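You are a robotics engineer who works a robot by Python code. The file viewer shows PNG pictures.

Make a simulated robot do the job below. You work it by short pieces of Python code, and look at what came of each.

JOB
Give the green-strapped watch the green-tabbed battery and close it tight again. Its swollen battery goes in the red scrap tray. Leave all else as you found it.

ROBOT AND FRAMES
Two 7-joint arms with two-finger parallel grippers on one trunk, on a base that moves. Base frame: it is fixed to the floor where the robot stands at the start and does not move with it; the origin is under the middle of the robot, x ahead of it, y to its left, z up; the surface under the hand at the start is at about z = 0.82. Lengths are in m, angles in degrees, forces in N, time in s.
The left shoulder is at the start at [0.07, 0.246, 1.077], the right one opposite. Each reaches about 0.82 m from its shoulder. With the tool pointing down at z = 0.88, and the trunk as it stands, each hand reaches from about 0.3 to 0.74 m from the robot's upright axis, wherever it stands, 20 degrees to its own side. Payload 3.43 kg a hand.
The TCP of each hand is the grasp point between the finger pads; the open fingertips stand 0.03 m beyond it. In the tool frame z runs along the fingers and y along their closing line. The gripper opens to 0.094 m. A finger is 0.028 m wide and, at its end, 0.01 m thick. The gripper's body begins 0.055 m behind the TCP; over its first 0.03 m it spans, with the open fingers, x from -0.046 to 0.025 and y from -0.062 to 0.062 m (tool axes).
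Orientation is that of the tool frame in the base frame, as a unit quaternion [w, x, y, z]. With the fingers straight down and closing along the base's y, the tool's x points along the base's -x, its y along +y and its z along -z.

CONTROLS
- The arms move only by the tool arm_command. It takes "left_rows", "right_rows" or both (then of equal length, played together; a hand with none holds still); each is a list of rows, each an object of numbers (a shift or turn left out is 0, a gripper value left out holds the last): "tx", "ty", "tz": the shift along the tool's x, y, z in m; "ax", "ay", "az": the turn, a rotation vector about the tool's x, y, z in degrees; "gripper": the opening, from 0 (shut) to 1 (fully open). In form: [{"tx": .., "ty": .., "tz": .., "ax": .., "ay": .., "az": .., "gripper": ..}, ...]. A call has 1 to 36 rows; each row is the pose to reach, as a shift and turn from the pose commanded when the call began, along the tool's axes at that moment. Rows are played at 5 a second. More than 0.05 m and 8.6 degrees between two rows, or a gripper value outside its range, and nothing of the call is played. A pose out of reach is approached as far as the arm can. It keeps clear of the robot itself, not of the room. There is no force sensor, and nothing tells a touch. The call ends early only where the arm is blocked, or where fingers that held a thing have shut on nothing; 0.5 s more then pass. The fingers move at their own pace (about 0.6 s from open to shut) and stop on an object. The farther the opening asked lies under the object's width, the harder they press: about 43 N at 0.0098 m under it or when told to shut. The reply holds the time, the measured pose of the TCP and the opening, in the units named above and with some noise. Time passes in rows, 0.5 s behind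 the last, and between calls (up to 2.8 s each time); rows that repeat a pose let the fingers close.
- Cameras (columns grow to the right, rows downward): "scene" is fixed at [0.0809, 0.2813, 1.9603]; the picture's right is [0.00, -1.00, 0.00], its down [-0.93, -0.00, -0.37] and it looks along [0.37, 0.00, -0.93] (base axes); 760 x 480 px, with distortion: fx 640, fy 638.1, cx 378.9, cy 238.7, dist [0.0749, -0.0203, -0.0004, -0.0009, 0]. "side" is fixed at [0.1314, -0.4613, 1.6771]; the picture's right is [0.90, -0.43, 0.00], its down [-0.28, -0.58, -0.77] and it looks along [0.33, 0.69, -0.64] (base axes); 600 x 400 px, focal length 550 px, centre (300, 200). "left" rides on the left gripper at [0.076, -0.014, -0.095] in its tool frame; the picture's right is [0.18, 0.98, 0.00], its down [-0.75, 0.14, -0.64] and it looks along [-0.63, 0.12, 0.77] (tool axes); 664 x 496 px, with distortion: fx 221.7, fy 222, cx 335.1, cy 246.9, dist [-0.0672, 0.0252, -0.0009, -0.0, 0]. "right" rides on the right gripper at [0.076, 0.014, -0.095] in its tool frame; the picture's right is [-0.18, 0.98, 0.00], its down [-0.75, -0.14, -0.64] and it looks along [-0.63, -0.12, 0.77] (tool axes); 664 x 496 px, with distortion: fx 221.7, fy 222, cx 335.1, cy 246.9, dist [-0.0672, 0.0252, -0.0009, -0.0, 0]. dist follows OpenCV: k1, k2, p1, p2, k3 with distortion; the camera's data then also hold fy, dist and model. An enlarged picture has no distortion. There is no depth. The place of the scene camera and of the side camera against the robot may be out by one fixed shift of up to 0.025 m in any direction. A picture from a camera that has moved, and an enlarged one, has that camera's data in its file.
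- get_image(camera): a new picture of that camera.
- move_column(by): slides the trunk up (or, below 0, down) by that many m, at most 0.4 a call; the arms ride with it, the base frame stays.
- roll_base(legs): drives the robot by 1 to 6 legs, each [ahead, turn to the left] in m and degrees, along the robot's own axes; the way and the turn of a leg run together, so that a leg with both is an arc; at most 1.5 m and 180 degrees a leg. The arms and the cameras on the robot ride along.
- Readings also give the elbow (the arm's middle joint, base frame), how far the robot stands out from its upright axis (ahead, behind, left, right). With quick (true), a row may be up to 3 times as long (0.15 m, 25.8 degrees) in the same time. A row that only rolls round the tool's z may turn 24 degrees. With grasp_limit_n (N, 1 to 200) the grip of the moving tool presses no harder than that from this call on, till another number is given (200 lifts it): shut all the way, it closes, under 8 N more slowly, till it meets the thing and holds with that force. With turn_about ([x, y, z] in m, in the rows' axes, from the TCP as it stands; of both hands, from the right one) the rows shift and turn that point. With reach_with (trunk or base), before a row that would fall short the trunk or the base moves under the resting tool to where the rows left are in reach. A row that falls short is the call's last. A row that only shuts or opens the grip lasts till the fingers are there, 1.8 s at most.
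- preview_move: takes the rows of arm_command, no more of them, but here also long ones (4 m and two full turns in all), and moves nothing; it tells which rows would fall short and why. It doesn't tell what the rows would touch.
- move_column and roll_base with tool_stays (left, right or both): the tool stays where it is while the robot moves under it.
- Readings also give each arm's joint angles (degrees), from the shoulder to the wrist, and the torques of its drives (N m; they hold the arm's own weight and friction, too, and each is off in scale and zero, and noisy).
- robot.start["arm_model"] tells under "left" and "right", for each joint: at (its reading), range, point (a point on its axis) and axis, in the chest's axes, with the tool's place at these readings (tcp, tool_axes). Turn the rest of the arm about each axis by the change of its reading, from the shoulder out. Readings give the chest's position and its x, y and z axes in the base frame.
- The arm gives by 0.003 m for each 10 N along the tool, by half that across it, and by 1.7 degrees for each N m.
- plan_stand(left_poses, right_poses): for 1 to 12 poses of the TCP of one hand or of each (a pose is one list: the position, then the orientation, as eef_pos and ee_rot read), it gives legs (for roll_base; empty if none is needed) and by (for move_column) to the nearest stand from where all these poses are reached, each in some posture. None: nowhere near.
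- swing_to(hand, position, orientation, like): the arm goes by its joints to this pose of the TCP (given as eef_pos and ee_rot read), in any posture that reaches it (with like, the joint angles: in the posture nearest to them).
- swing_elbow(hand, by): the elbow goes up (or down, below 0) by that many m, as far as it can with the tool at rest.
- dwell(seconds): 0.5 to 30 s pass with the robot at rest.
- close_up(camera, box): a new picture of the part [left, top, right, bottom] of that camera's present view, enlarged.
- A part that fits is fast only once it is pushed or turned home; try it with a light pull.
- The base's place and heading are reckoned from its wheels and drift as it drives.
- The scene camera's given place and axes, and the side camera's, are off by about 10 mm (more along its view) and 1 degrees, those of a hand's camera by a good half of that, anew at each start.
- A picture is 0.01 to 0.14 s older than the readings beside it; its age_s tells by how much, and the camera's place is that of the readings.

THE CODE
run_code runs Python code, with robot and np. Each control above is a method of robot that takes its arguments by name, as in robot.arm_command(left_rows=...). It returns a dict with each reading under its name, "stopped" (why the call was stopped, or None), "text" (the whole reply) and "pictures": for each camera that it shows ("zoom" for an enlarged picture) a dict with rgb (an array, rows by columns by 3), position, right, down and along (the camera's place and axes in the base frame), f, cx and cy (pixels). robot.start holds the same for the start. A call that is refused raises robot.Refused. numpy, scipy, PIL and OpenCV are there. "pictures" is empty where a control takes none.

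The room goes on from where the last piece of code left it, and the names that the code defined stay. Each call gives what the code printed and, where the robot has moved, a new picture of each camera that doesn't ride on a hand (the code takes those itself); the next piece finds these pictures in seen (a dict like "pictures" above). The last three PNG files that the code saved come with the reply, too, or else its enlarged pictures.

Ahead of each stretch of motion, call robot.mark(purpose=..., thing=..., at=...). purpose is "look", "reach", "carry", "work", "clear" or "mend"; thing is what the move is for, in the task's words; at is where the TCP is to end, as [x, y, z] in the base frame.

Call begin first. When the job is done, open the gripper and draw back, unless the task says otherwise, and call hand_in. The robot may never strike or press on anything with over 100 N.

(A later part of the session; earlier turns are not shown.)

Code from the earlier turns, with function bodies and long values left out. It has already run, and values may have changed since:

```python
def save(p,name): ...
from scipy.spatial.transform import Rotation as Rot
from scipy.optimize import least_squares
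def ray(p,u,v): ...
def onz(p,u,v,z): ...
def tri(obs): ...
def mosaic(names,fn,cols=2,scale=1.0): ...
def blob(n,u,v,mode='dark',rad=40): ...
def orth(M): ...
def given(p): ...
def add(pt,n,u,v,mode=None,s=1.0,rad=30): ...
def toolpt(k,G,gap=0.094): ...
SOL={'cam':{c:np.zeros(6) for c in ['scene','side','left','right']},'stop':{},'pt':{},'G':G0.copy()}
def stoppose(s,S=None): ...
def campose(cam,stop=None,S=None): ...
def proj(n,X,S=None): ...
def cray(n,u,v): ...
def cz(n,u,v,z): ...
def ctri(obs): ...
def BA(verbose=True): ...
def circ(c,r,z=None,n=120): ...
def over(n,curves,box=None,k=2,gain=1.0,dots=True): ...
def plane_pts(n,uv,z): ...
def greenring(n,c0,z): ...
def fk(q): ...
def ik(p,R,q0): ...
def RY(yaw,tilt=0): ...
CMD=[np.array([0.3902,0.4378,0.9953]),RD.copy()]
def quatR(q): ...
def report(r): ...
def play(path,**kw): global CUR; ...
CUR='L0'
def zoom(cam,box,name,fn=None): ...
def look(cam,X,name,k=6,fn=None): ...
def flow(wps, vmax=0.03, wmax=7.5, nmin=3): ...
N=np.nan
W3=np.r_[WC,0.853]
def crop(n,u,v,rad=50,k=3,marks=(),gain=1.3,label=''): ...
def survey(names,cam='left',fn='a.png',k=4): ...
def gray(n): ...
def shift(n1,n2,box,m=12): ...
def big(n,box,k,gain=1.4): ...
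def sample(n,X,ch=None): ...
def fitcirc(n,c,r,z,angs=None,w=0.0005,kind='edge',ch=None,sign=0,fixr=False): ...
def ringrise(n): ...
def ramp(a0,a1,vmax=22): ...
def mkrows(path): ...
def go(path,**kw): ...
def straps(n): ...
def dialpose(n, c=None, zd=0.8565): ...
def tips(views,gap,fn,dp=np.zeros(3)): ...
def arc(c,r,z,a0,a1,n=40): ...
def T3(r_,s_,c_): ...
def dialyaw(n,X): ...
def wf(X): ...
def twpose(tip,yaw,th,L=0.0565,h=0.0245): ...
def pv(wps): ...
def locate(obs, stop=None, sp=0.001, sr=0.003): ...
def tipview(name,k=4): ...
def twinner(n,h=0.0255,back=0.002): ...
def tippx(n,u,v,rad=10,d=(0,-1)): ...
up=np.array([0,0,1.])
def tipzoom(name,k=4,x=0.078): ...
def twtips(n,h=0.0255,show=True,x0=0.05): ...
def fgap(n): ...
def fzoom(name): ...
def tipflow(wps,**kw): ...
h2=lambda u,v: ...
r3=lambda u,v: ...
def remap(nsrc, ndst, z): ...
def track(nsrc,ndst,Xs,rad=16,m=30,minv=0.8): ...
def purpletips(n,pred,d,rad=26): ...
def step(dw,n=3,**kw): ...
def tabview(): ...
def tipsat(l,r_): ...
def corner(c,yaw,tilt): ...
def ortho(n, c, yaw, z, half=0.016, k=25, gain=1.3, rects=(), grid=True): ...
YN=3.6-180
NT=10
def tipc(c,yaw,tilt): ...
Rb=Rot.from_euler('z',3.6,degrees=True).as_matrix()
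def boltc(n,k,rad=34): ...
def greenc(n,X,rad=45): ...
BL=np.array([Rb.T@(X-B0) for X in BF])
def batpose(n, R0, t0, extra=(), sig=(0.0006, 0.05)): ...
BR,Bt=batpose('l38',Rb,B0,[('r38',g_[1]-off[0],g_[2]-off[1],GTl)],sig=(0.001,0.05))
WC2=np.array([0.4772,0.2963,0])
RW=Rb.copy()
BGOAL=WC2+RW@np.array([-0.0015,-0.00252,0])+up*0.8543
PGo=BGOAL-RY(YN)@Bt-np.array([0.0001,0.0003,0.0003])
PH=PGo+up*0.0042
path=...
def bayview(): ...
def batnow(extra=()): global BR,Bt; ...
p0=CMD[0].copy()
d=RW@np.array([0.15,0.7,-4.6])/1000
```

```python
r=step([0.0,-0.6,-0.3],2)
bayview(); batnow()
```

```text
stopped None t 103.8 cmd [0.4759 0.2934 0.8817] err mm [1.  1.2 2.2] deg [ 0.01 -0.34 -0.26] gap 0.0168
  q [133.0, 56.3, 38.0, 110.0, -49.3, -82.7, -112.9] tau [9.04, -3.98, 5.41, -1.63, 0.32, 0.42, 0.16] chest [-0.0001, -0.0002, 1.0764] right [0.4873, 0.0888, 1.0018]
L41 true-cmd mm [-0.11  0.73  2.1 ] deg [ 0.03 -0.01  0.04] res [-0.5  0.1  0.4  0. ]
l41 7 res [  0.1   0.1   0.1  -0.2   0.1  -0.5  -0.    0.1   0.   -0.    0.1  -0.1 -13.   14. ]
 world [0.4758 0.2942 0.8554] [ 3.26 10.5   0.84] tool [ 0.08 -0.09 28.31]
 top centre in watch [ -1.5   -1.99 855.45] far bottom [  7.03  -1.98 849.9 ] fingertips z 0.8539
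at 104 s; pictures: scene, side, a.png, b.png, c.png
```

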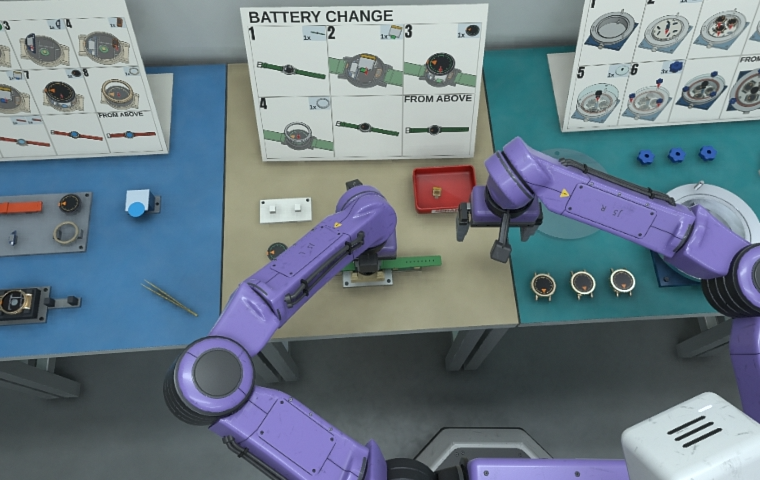

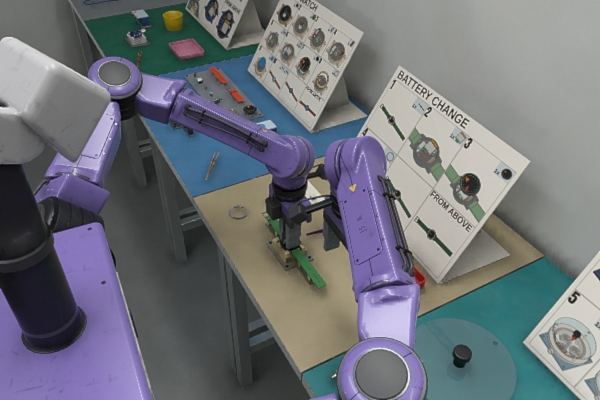

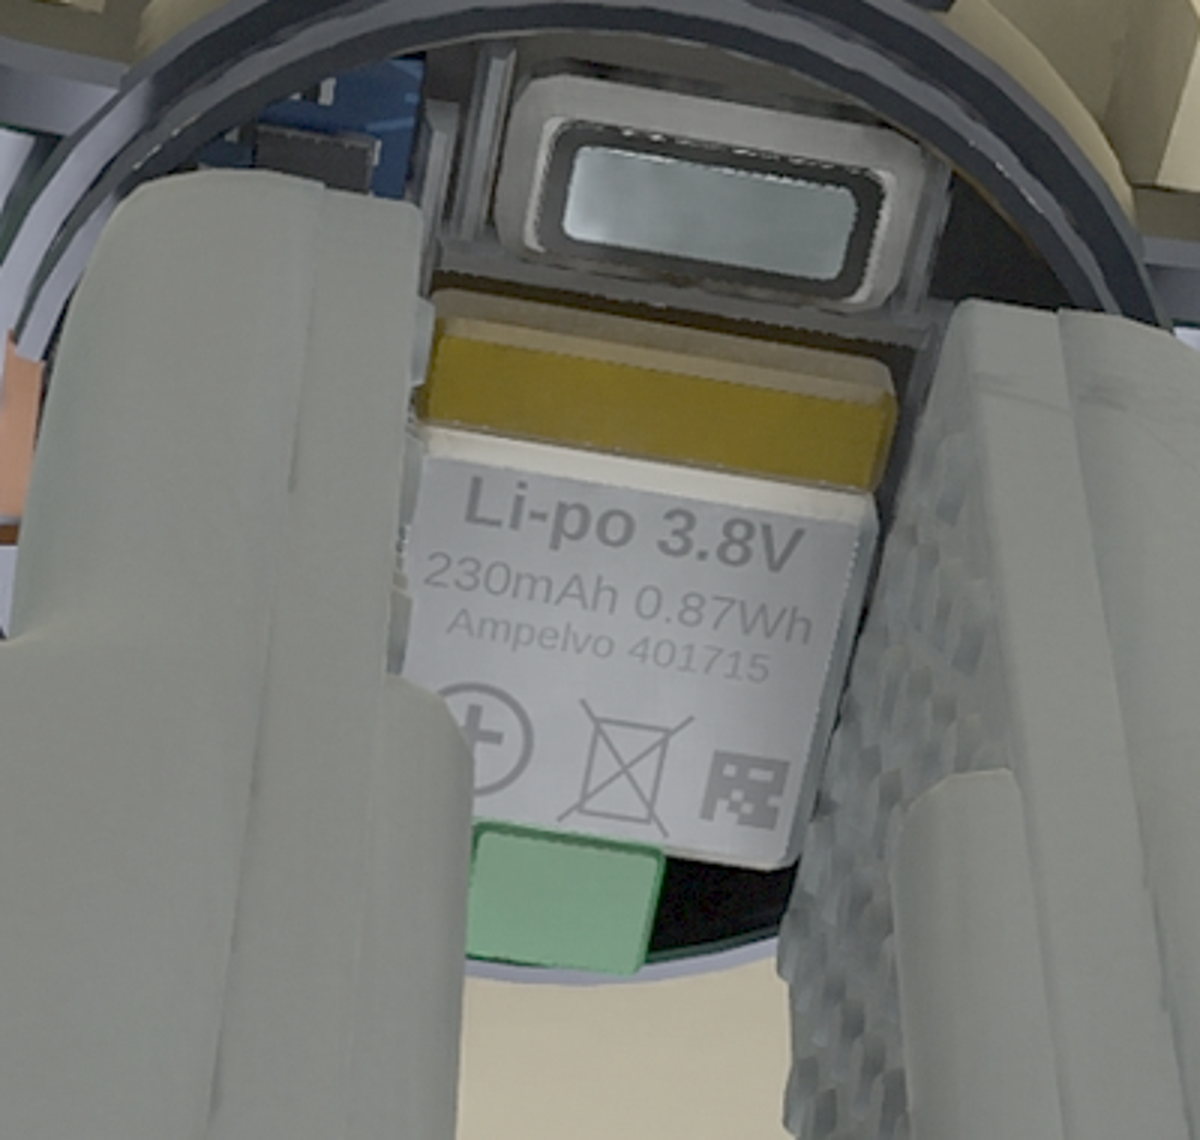

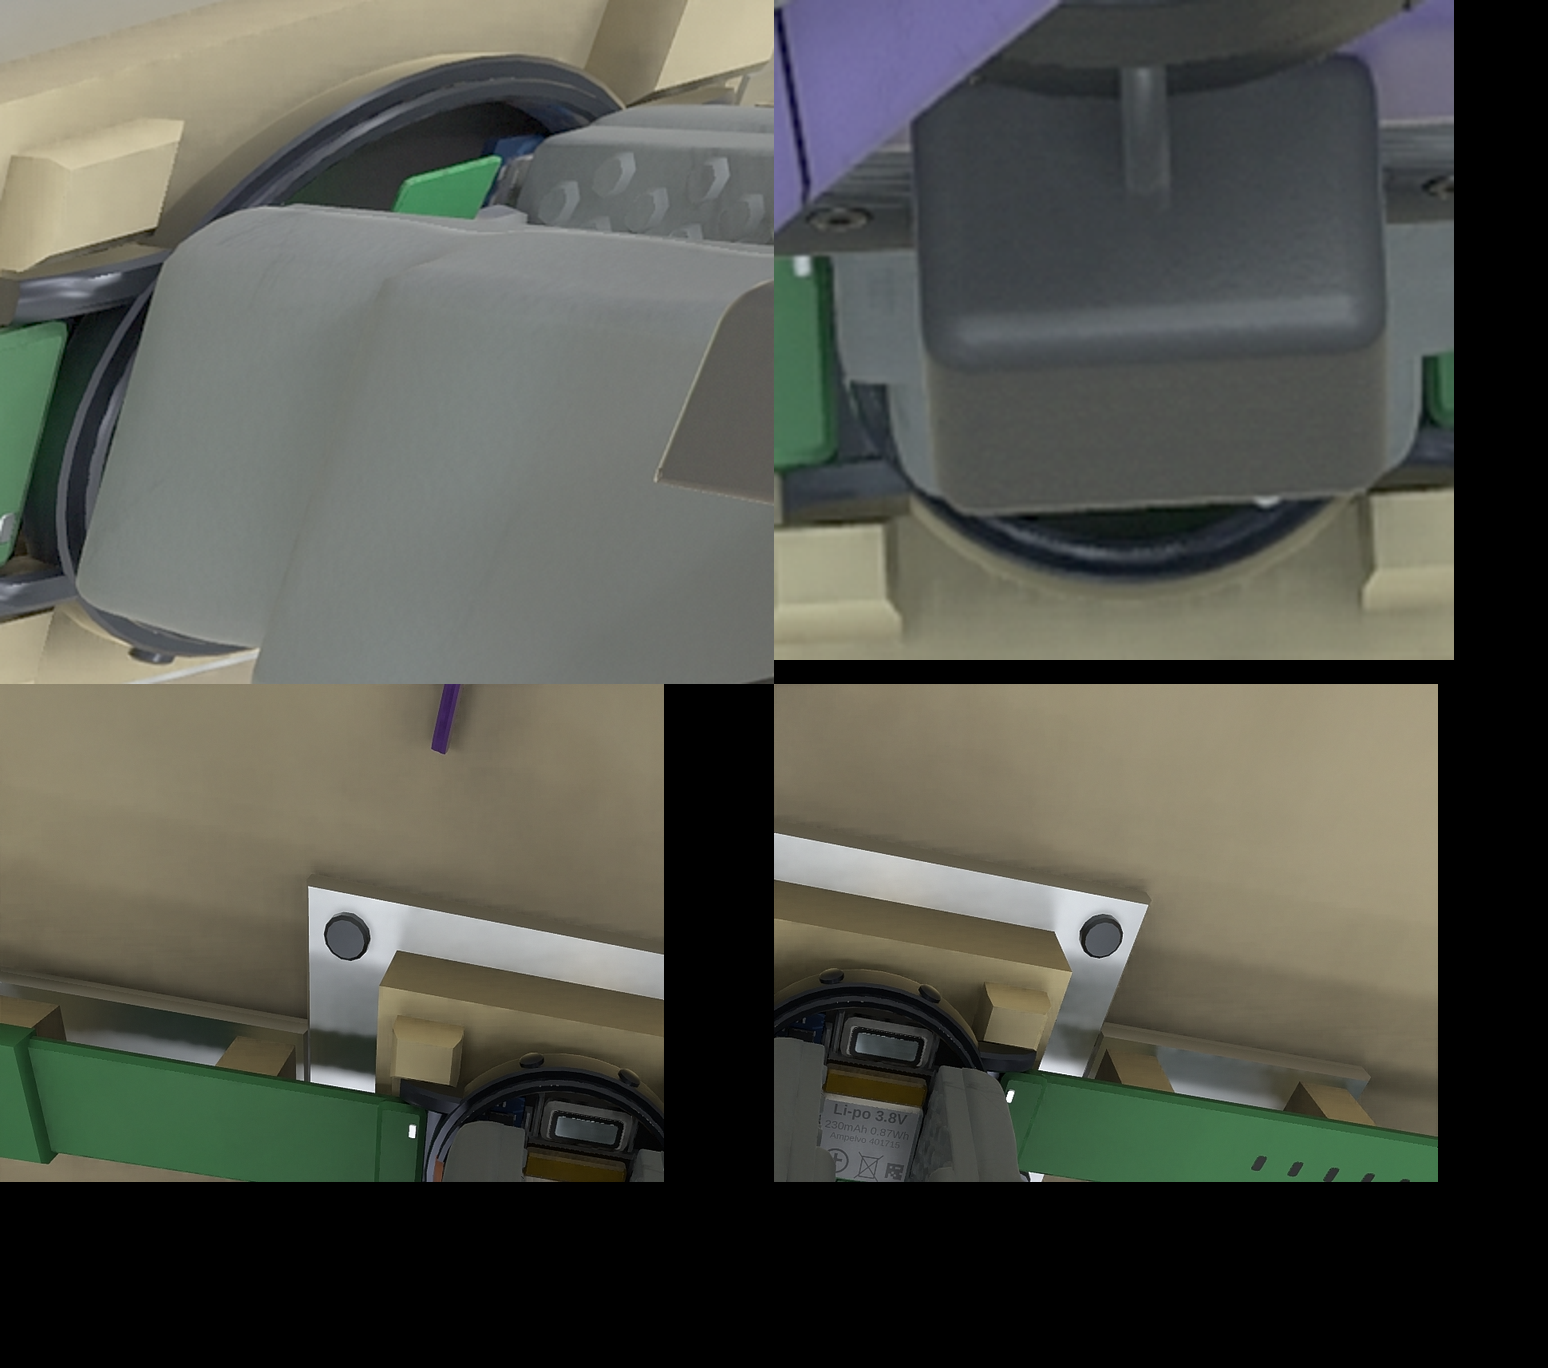

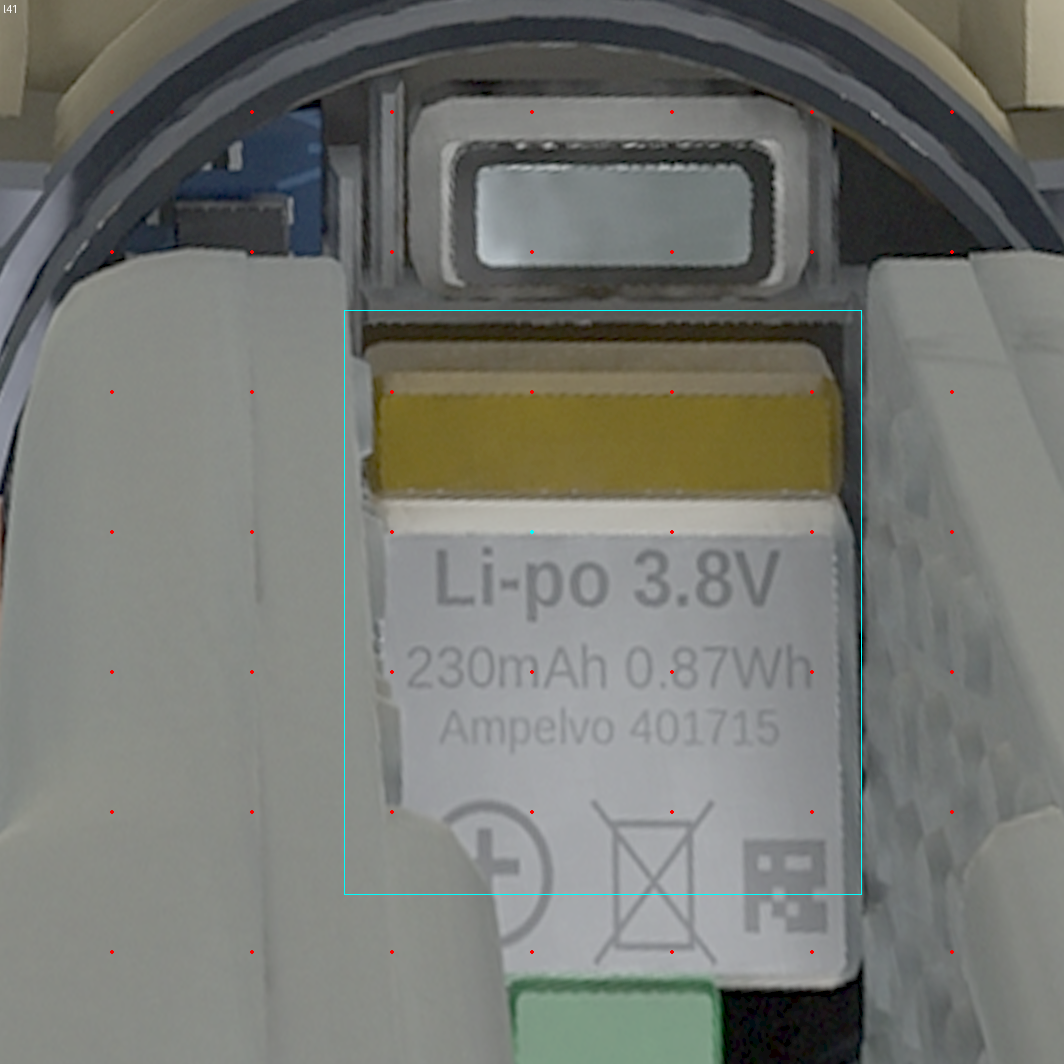

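```python
r=step([0.0,0.25,2.2],2)
bayview(); batnow()
```

```text
stopped None t 104.3 cmd [0.4758 0.2936 0.8839] err mm [1.1 0.9 0. ] deg [ 0.12 -0.23 -0.14] gap 0.0168
  q [133.0, 56.2, 38.0, 110.0, -49.2, -82.7, -112.8] tau [11.29, -3.71, 6.31, -1.7, 0.41, 0.22, 0.15] chest [0.0001, 0.0001, 1.0763] right [0.4874, 0.0891, 1.0016]
L42 true-cmd mm [-0.03  0.47  0.17] deg [ 0.03 -0.    0.06] res [-0.1  0.2  0.1 -0.2]
l42 7 res [  0.1   0.    0.1  -0.2   0.2  -0.5  -0.    0.1   0.   -0.1  -0.    0.1 -12.4  11.6]
 world [0.476  0.2942 0.8559] [ 3.31 10.64  0.98] tool [ 0.18 -0.11 28.15]
 top centre in watch [ -1.35  -1.97 855.88] far bottom [  7.17  -1.95 850.31] fingertips z 0.8541
at 104 s; pictures: scene, side, a.png, b.png, c.png
```

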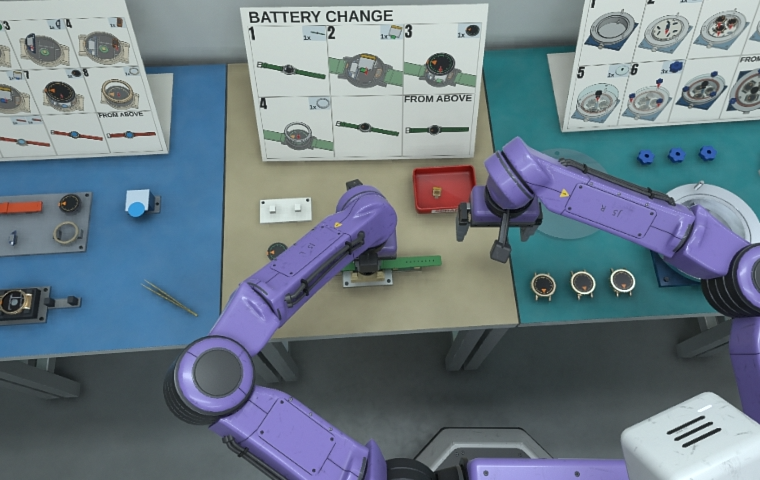

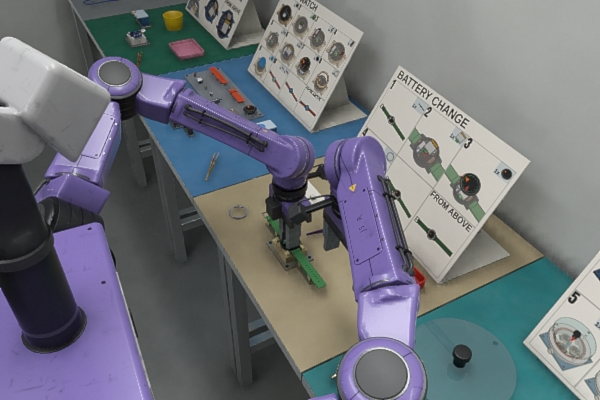

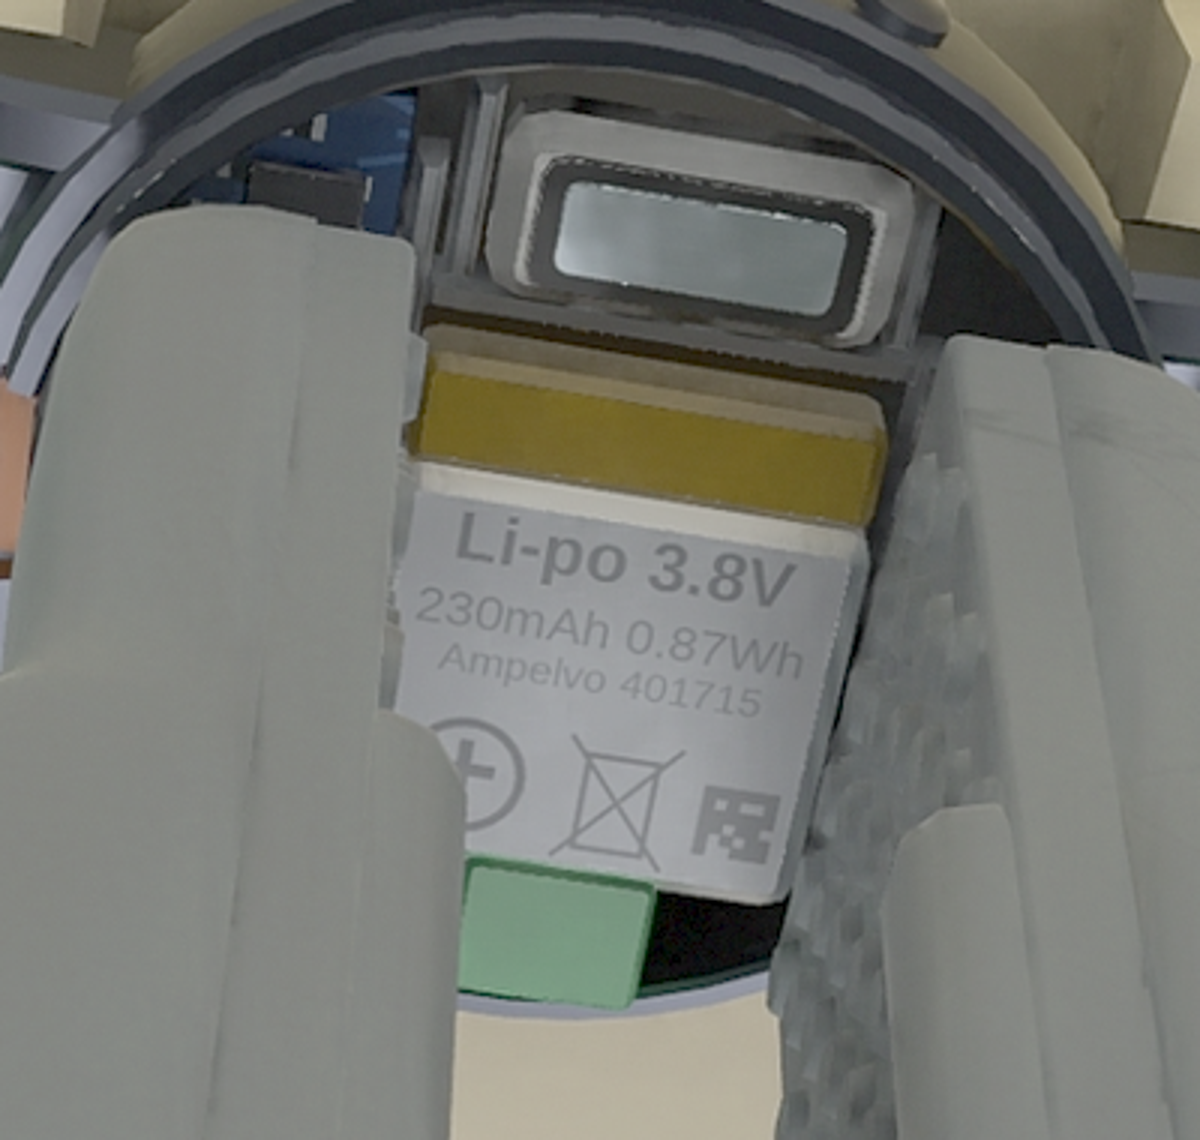

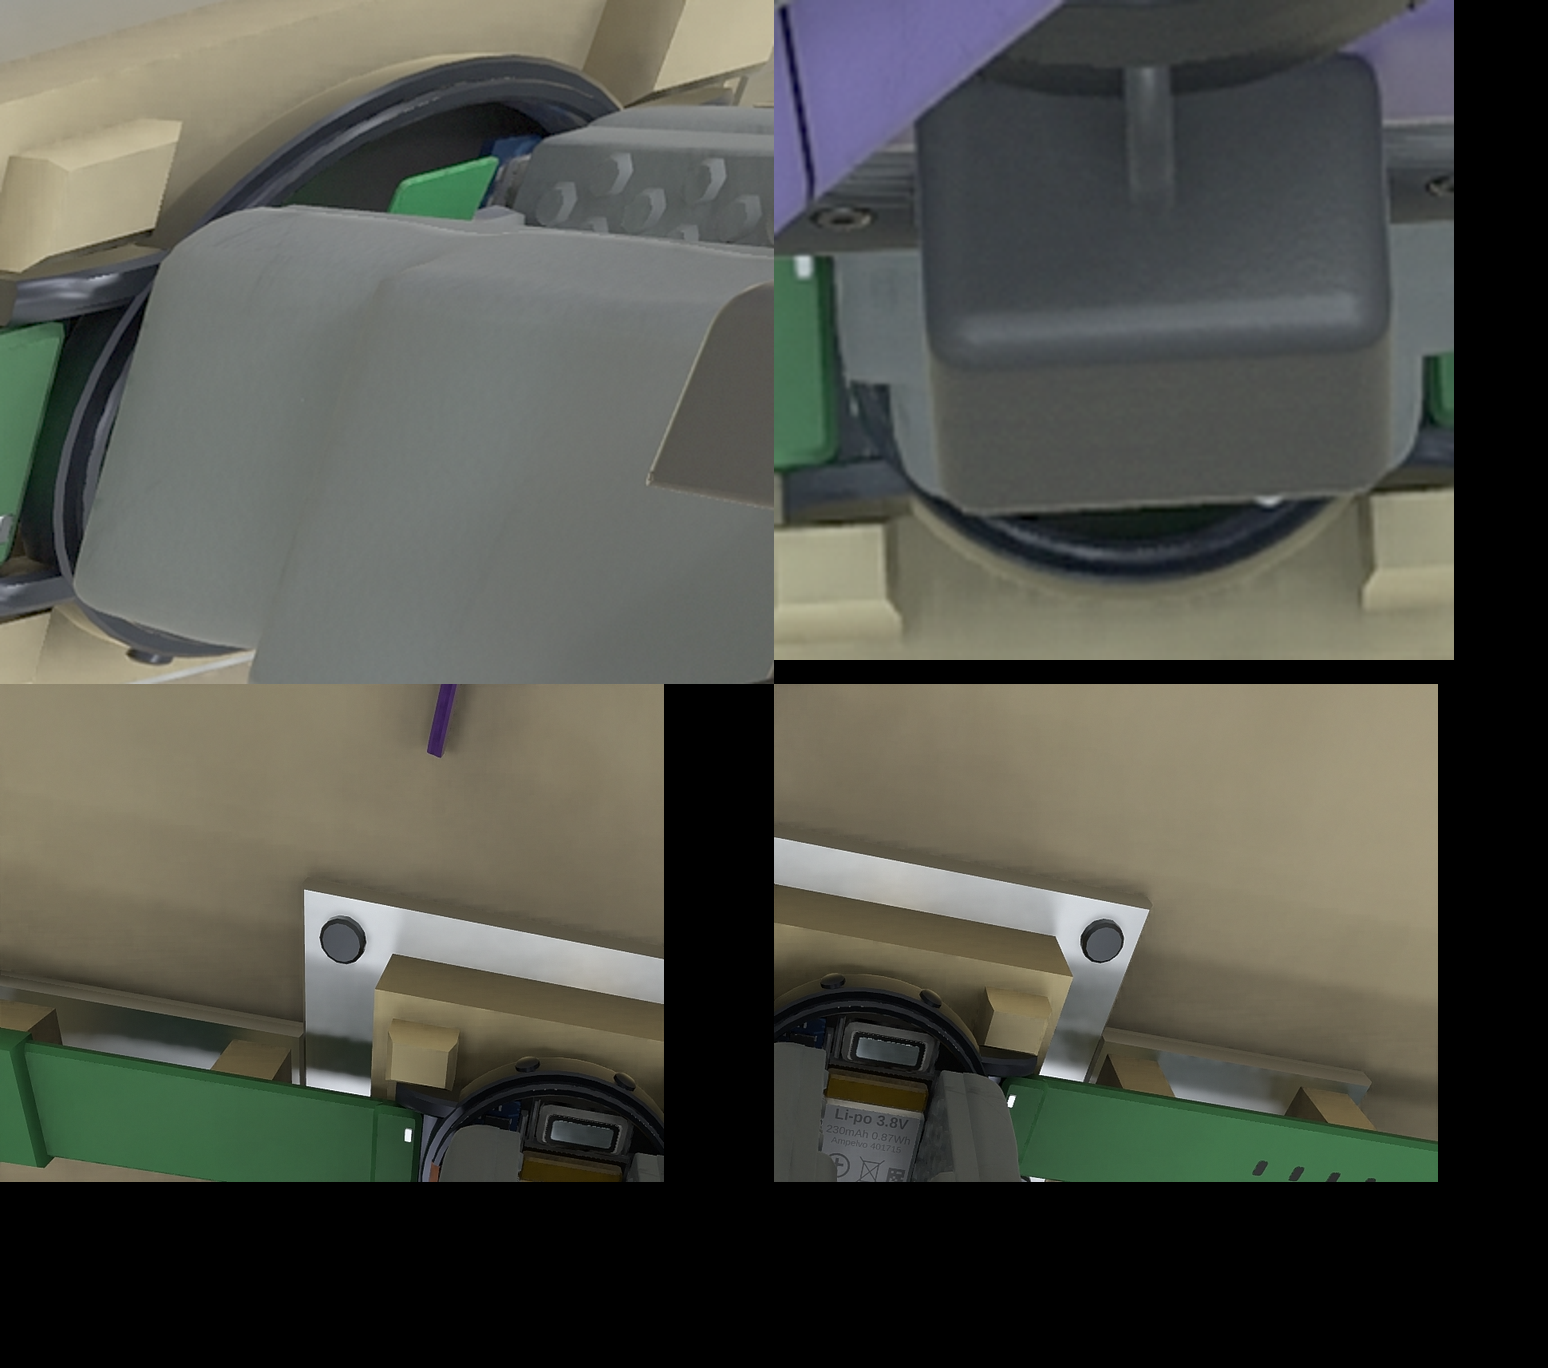

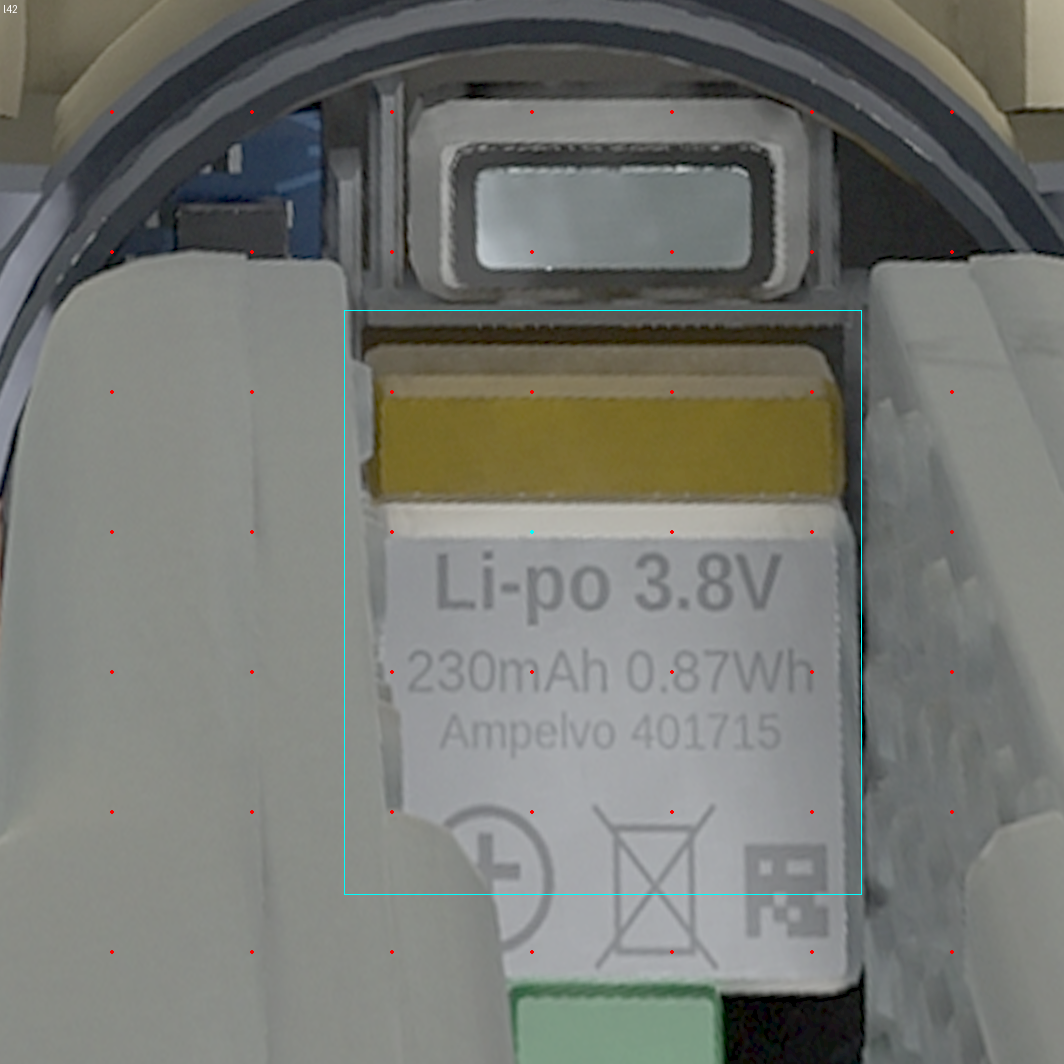

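```python
BL=BL[:6+1]
BR0=RY(YN,NT).T@Rb; Bt0=np.array([-0.0001,-0.00007,0.02858])
r=step([0.0,-0.55,0.5],2)
bayview(); BR,Bt=BR0.copy(),Bt0.copy(); batnow()
```

```text
stopped None t 104.8 cmd [0.4759 0.2931 0.8844] err mm [ 0.5  1.3 -0.2] deg [ 0.01 -0.34 -0.26] gap 0.0168
  q [133.2, 56.3, 38.0, 110.1, -49.1, -82.7, -112.8] tau [11.59, -3.05, 6.29, -2.02, 0.08, -0.05, 0.03] chest [0.0004, -0.0001, 1.0763] right [0.4878, 0.0888, 1.0017]
L43 true-cmd mm [0.15 0.23 0.23] deg [ 0.02 -0.01  0.03] res [-0.1  0.1  0.1 -0.1]
l43 6 res [ 0.  -0.   0.   0.   0.  -0.1 -0.  -0.1 -0.   0.  -0.   0.1]
 world [0.4759 0.2934 0.856 ] [ 3.37 10.09 -0.22] tool [-0.12 -0.07 28.56]
 top centre in watch [ -1.48  -2.82 856.02] far bottom [  7.1   -2.87 850.54] fingertips z 0.8547
at 105 s; pictures: scene, side, a.png, b.png, c.png
```

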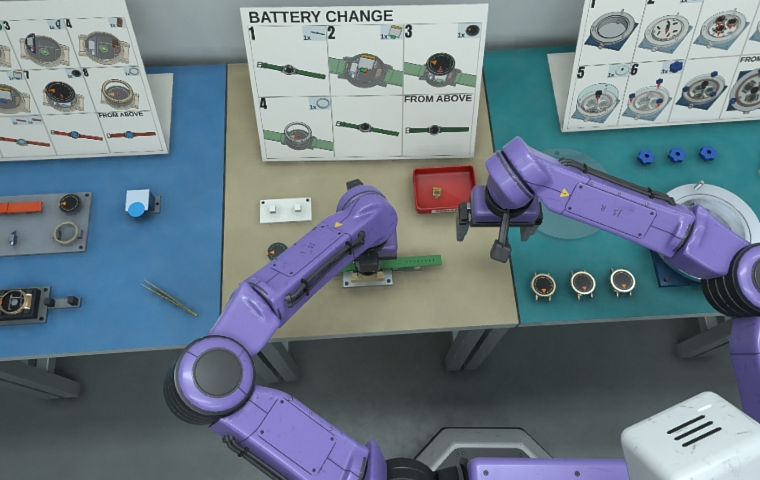

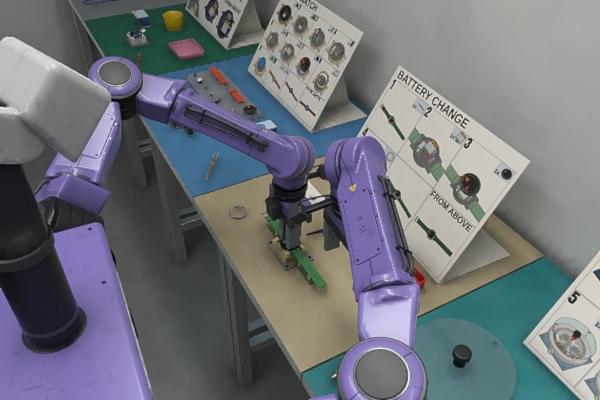

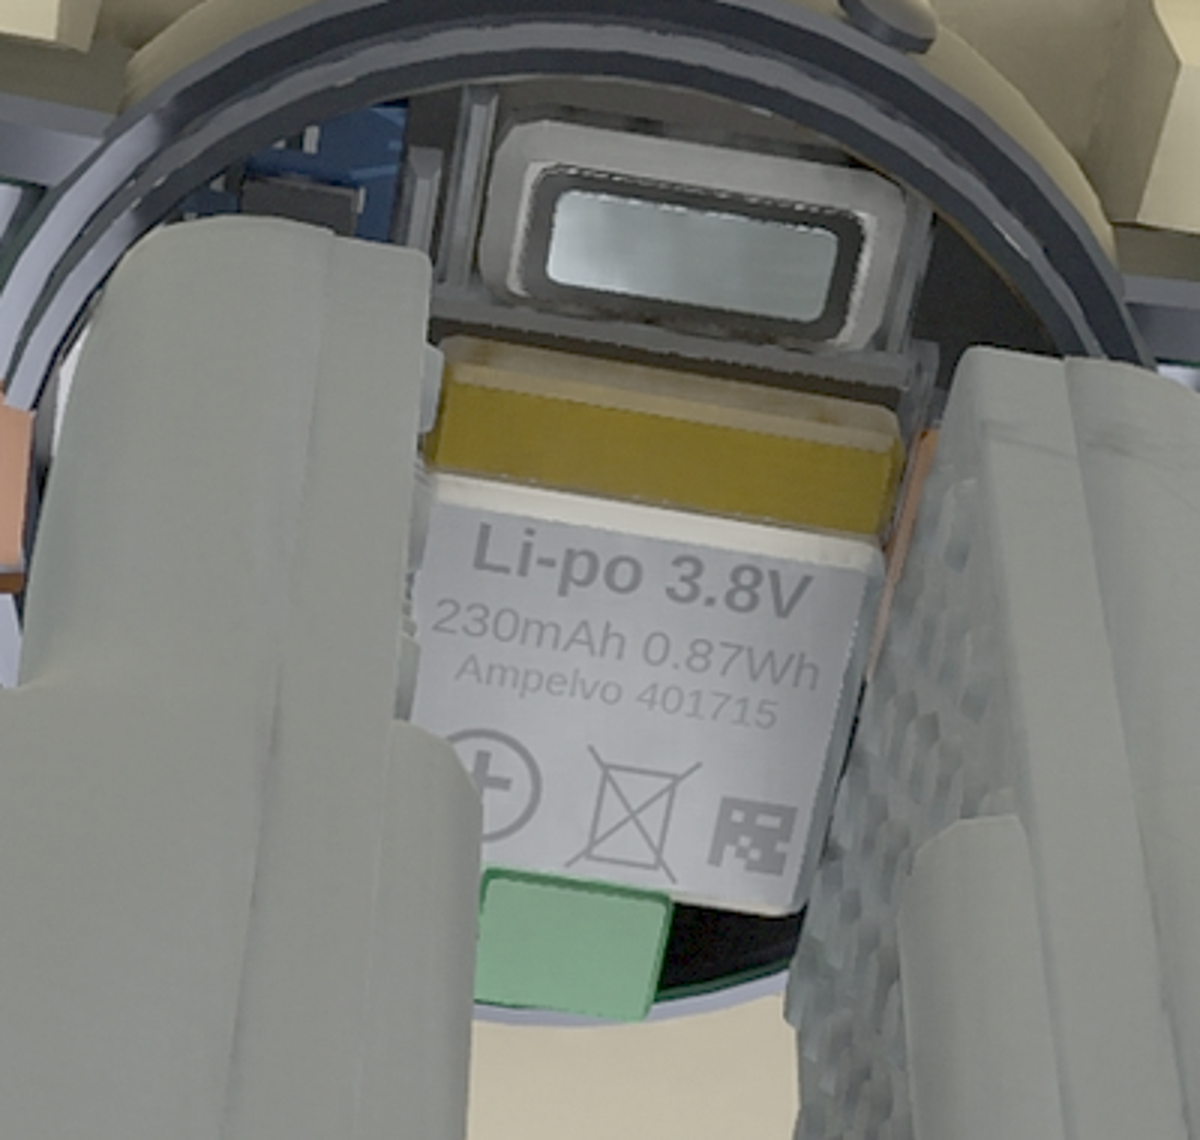

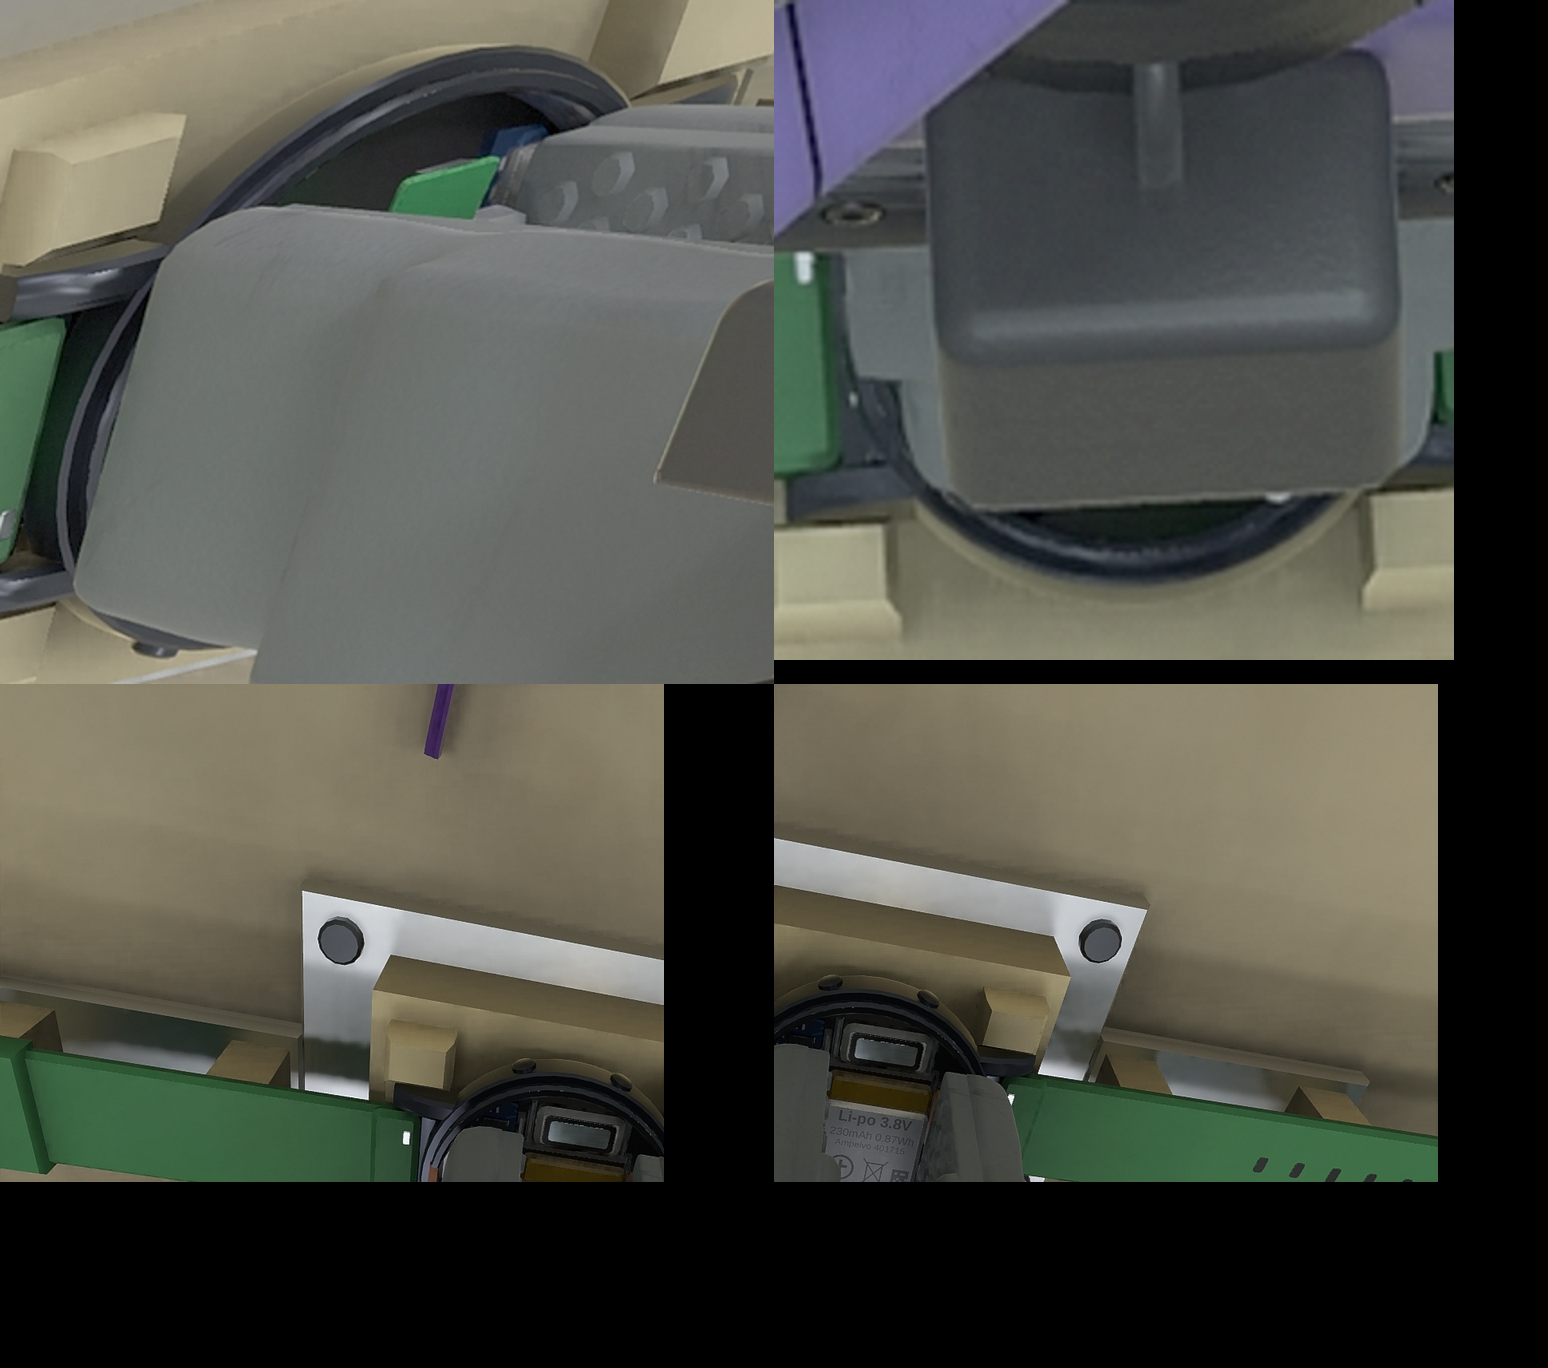

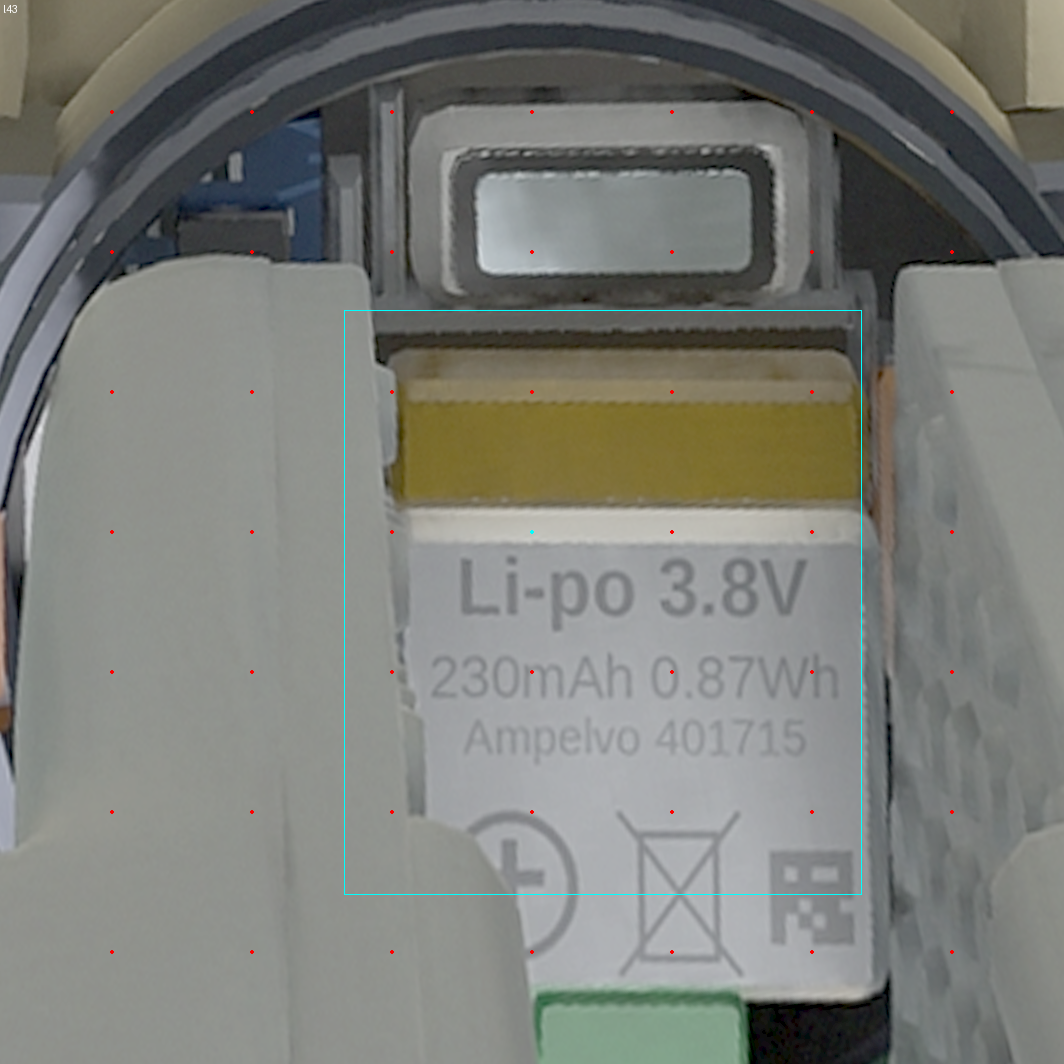

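```python
def fit2d(P,Q):
    # planar motion taking P to Q, about the watch's centre
    def res(x):
        c,s=np.cos(x[2]),np.sin(x[2]); return (((P-WC2[:2])@np.array([[c,s],[-s,c]])+WC2[:2]+x[:2])-Q).ravel()*1e4
    o=least_squares(res,np.zeros(3),x_scale=1e-3,loss='soft_l1',f_scale=0.5); print('res mm',(o.fun/10).round(2)); return o.x
wp=lambda x,y,z:WC2+Rb@np.array([x,y,0])/1000+up*z
def watchnow(pairs):
    P=[];Q=[]
    for a,b,Xs in pairs:
        for n,u,v,X in track(a,b,Xs,rad=12,m=16,minv=0.75): P.append(X[:2]);Q.append(cz(n,u,v,X[2])[:2])
    x=fit2d(np.array(P),np.array(Q)); c=WC2+np.r_[x[:2],0]; yaw=3.6+np.degrees(x[2]); print('watch',c,round(yaw,2)); return c,yaw
SPK=[wp(14,2.1,.8514),wp(10.6,2.1,.8514),wp(14,-7.4,.8514),wp(10.6,-7.4,.8514),wp(13.3,10.6,.8493)]
HOL=[wp(0,-75,.8480),wp(0,-89,.8480),wp(6.3,-24.5,.8485)]; MK=[wp(6.3,24.5,.8485),wp(10,80,.8485)]
def relnow():
    i=CUR[1:]; c,yaw=watchnow([('l39','l'+i,SPK),('l39a','l%sa'%i,MK),('l39b','l%sb'%i,HOL)]); p,R=stoppose(CUR); Rw=Rot.from_euler('z',yaw,degrees=True).as_matrix(); t=p+R@Bt
    for nm,b in [('far bottom',[0.0094,0,-0.0039]),('near bottom',[-0.0094,0,-0.0039])]: print(nm,(Rw.T@(t+R@BR@b-c)*1000).round(2))
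relnow(); watchnow([('c34w','c43',HOL+MK)])
```

```text
res mm [-0.01  0.02 -0.03 -0.   -0.02  0.   -0.02 -0.01 -0.01  0.01  0.02 -0.02  0.03 -0.01 -0.03  0.04  0.07 -0.13  0.01  0.03]
watch [0.4769 0.296  0.    ] 4.35
far bottom [  7.33  -2.71 850.54]
near bottom [-11.18  -2.39 853.83]
res mm [ 0.   -0.01 -0.    0.01]
watch [0.477  0.2961 0.    ] 4.27
at 105 s; pictures: none, as the robot has not moved
```

```python
p0=CMD[0].copy(); d=RW@np.array([-0.35,0.05,-0.2])/1000
r=go([(p0+d*0.5,RY(YN+0.25),None),(p0+d,RY(YN+0.75),None)])
bayview(); BR,Bt=BR0.copy(),Bt0.copy(); batnow(); relnow()
import os; os.remove('a.png'); os.remove('b.png')
```

```text
stopped None t 105.7 cmd [0.4755 0.2931 0.8842] err mm [0.4 0.3 0.1] deg [-0.1  -0.35 -0.22] gap 0.0168
  q [133.3, 56.2, 37.8, 110.3, -49.1, -82.5, -111.9] tau [10.59, -3.8, 6.32, -2.46, 0.07, 0.03, 0.01] chest [0.0003, -0.0001, 1.0764] right [0.4877, 0.0888, 1.0017]
L44 true-cmd mm [-0.32 -0.49  0.38] deg [-0.01  0.    0.01] res [-0.   0.1  0.1  0. ]
l44 7 res [ 0.1 -0.  -0.1 -0.  -0.1 -0.   0.1  0.   0.1  0.  -0.1  0.1 -0.1 -0.1]
 world [0.4751 0.2927 0.856 ] [ 4.34 10.42  0.  ] tool [-0.09 -0.06 28.56]
 top centre in watch [ -2.32  -3.49 855.97] far bottom [  6.22  -3.37 850.44] fingertips z 0.8546
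res mm [-0.03  0.02  0.01 -0.01 -0.    0.01 -0.02 -0.04  0.   -0.02  0.01 -0.02  0.03 -0.01 -0.01  0.    1.15  0.07 -0.06  0.03]
watch [0.477 0.296 0.   ] 4.39
far bottom [  6.43  -3.15 850.44]
near bottom [-12.06  -3.13 853.84]
at 106 s; pictures: scene, side, c.png
```

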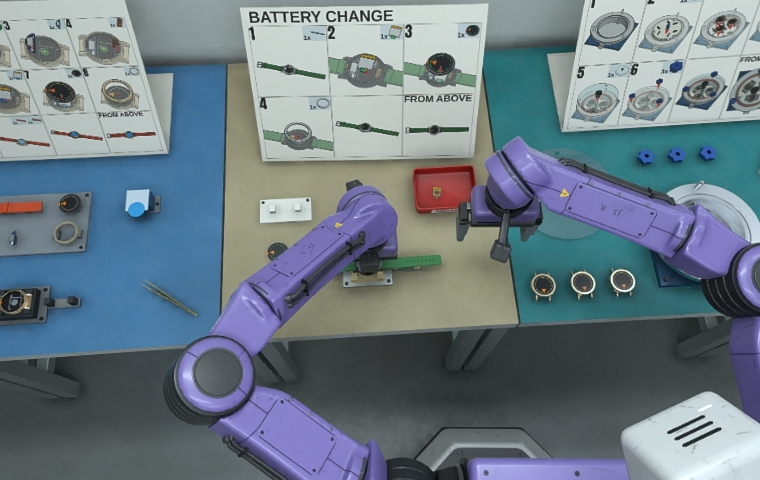

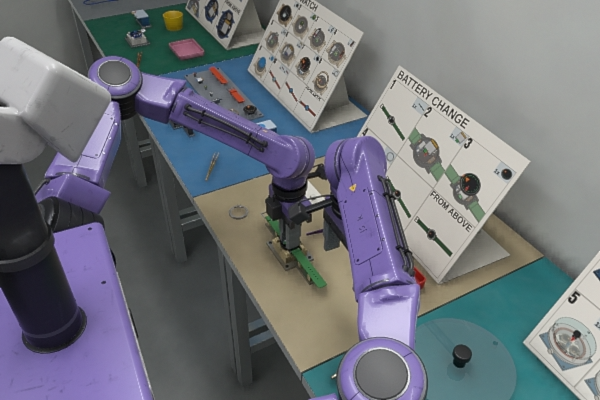

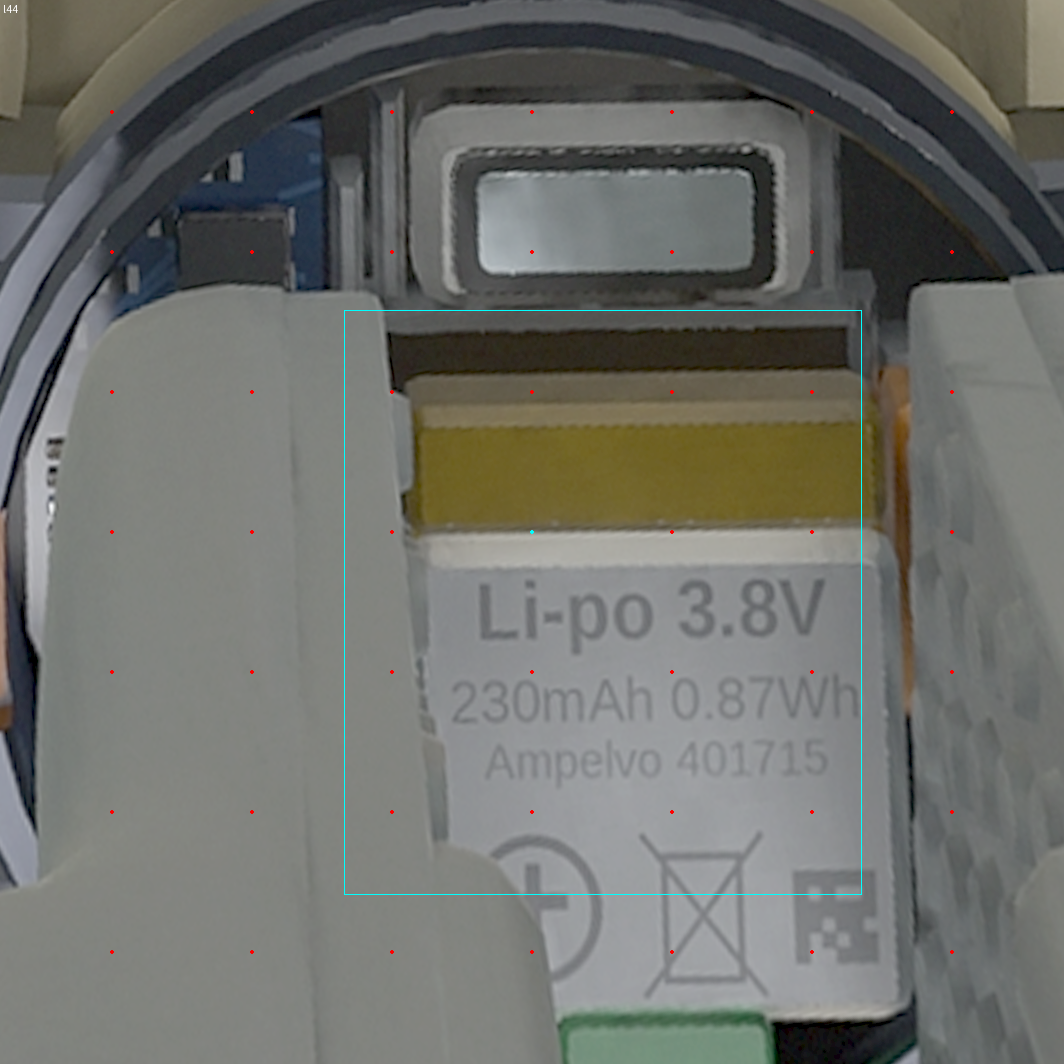

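```python
r=step([0.4,0.45,-0.1],2)
bayview(); BR,Bt=BR0.copy(),Bt0.copy(); batnow(); relnow()
os.remove('a.png'); os.remove('b.png')
```

```text
stopped None t 106.2 cmd [0.4759 0.2936 0.8841] err mm [0.2 0.1 0. ] deg [-0.11 -0.23 -0.22] gap 0.0168
  q [133.3, 56.2, 37.8, 110.2, -49.1, -82.5, -111.9] tau [11.26, -3.56, 6.4, -2.06, -0.01, -0.01, 0.08] chest [0.0003, -0.0001, 1.0764] right [0.4877, 0.0888, 1.0017]
L45 true-cmd mm [-0.43 -0.65  0.32] deg [-0.02  0.01  0.01] res [-0.   0.1  0.1  0. ]
l45 7 res [ 0.2 -0.1 -0.  -0.1 -0.1 -0.2  0.1  0.3 -0.1  0.3 -0.1  0.2  0.  -0.5]
 world [0.4754 0.293  0.8558] [ 4.29 10.89  0.03] tool [-0.08 -0.06 28.54]
 top centre in watch [ -2.04  -3.19 855.83] far bottom [  6.46  -3.09 850.23] fingertips z 0.8545
res mm [ 0.    0.03 -0.02  0.    0.01  0.02  0.01 -0.    0.   -0.    0.03 -0.04 -0.01 -0.07  0.05  0.04 -0.04 -0.02 -0.02  0.02]
watch [0.4769 0.296  0.    ] 4.42
far bottom [  6.69  -2.88 850.23]
near bottom [-11.77  -2.84 853.78]
at 106 s; pictures: scene, side, c.png
```

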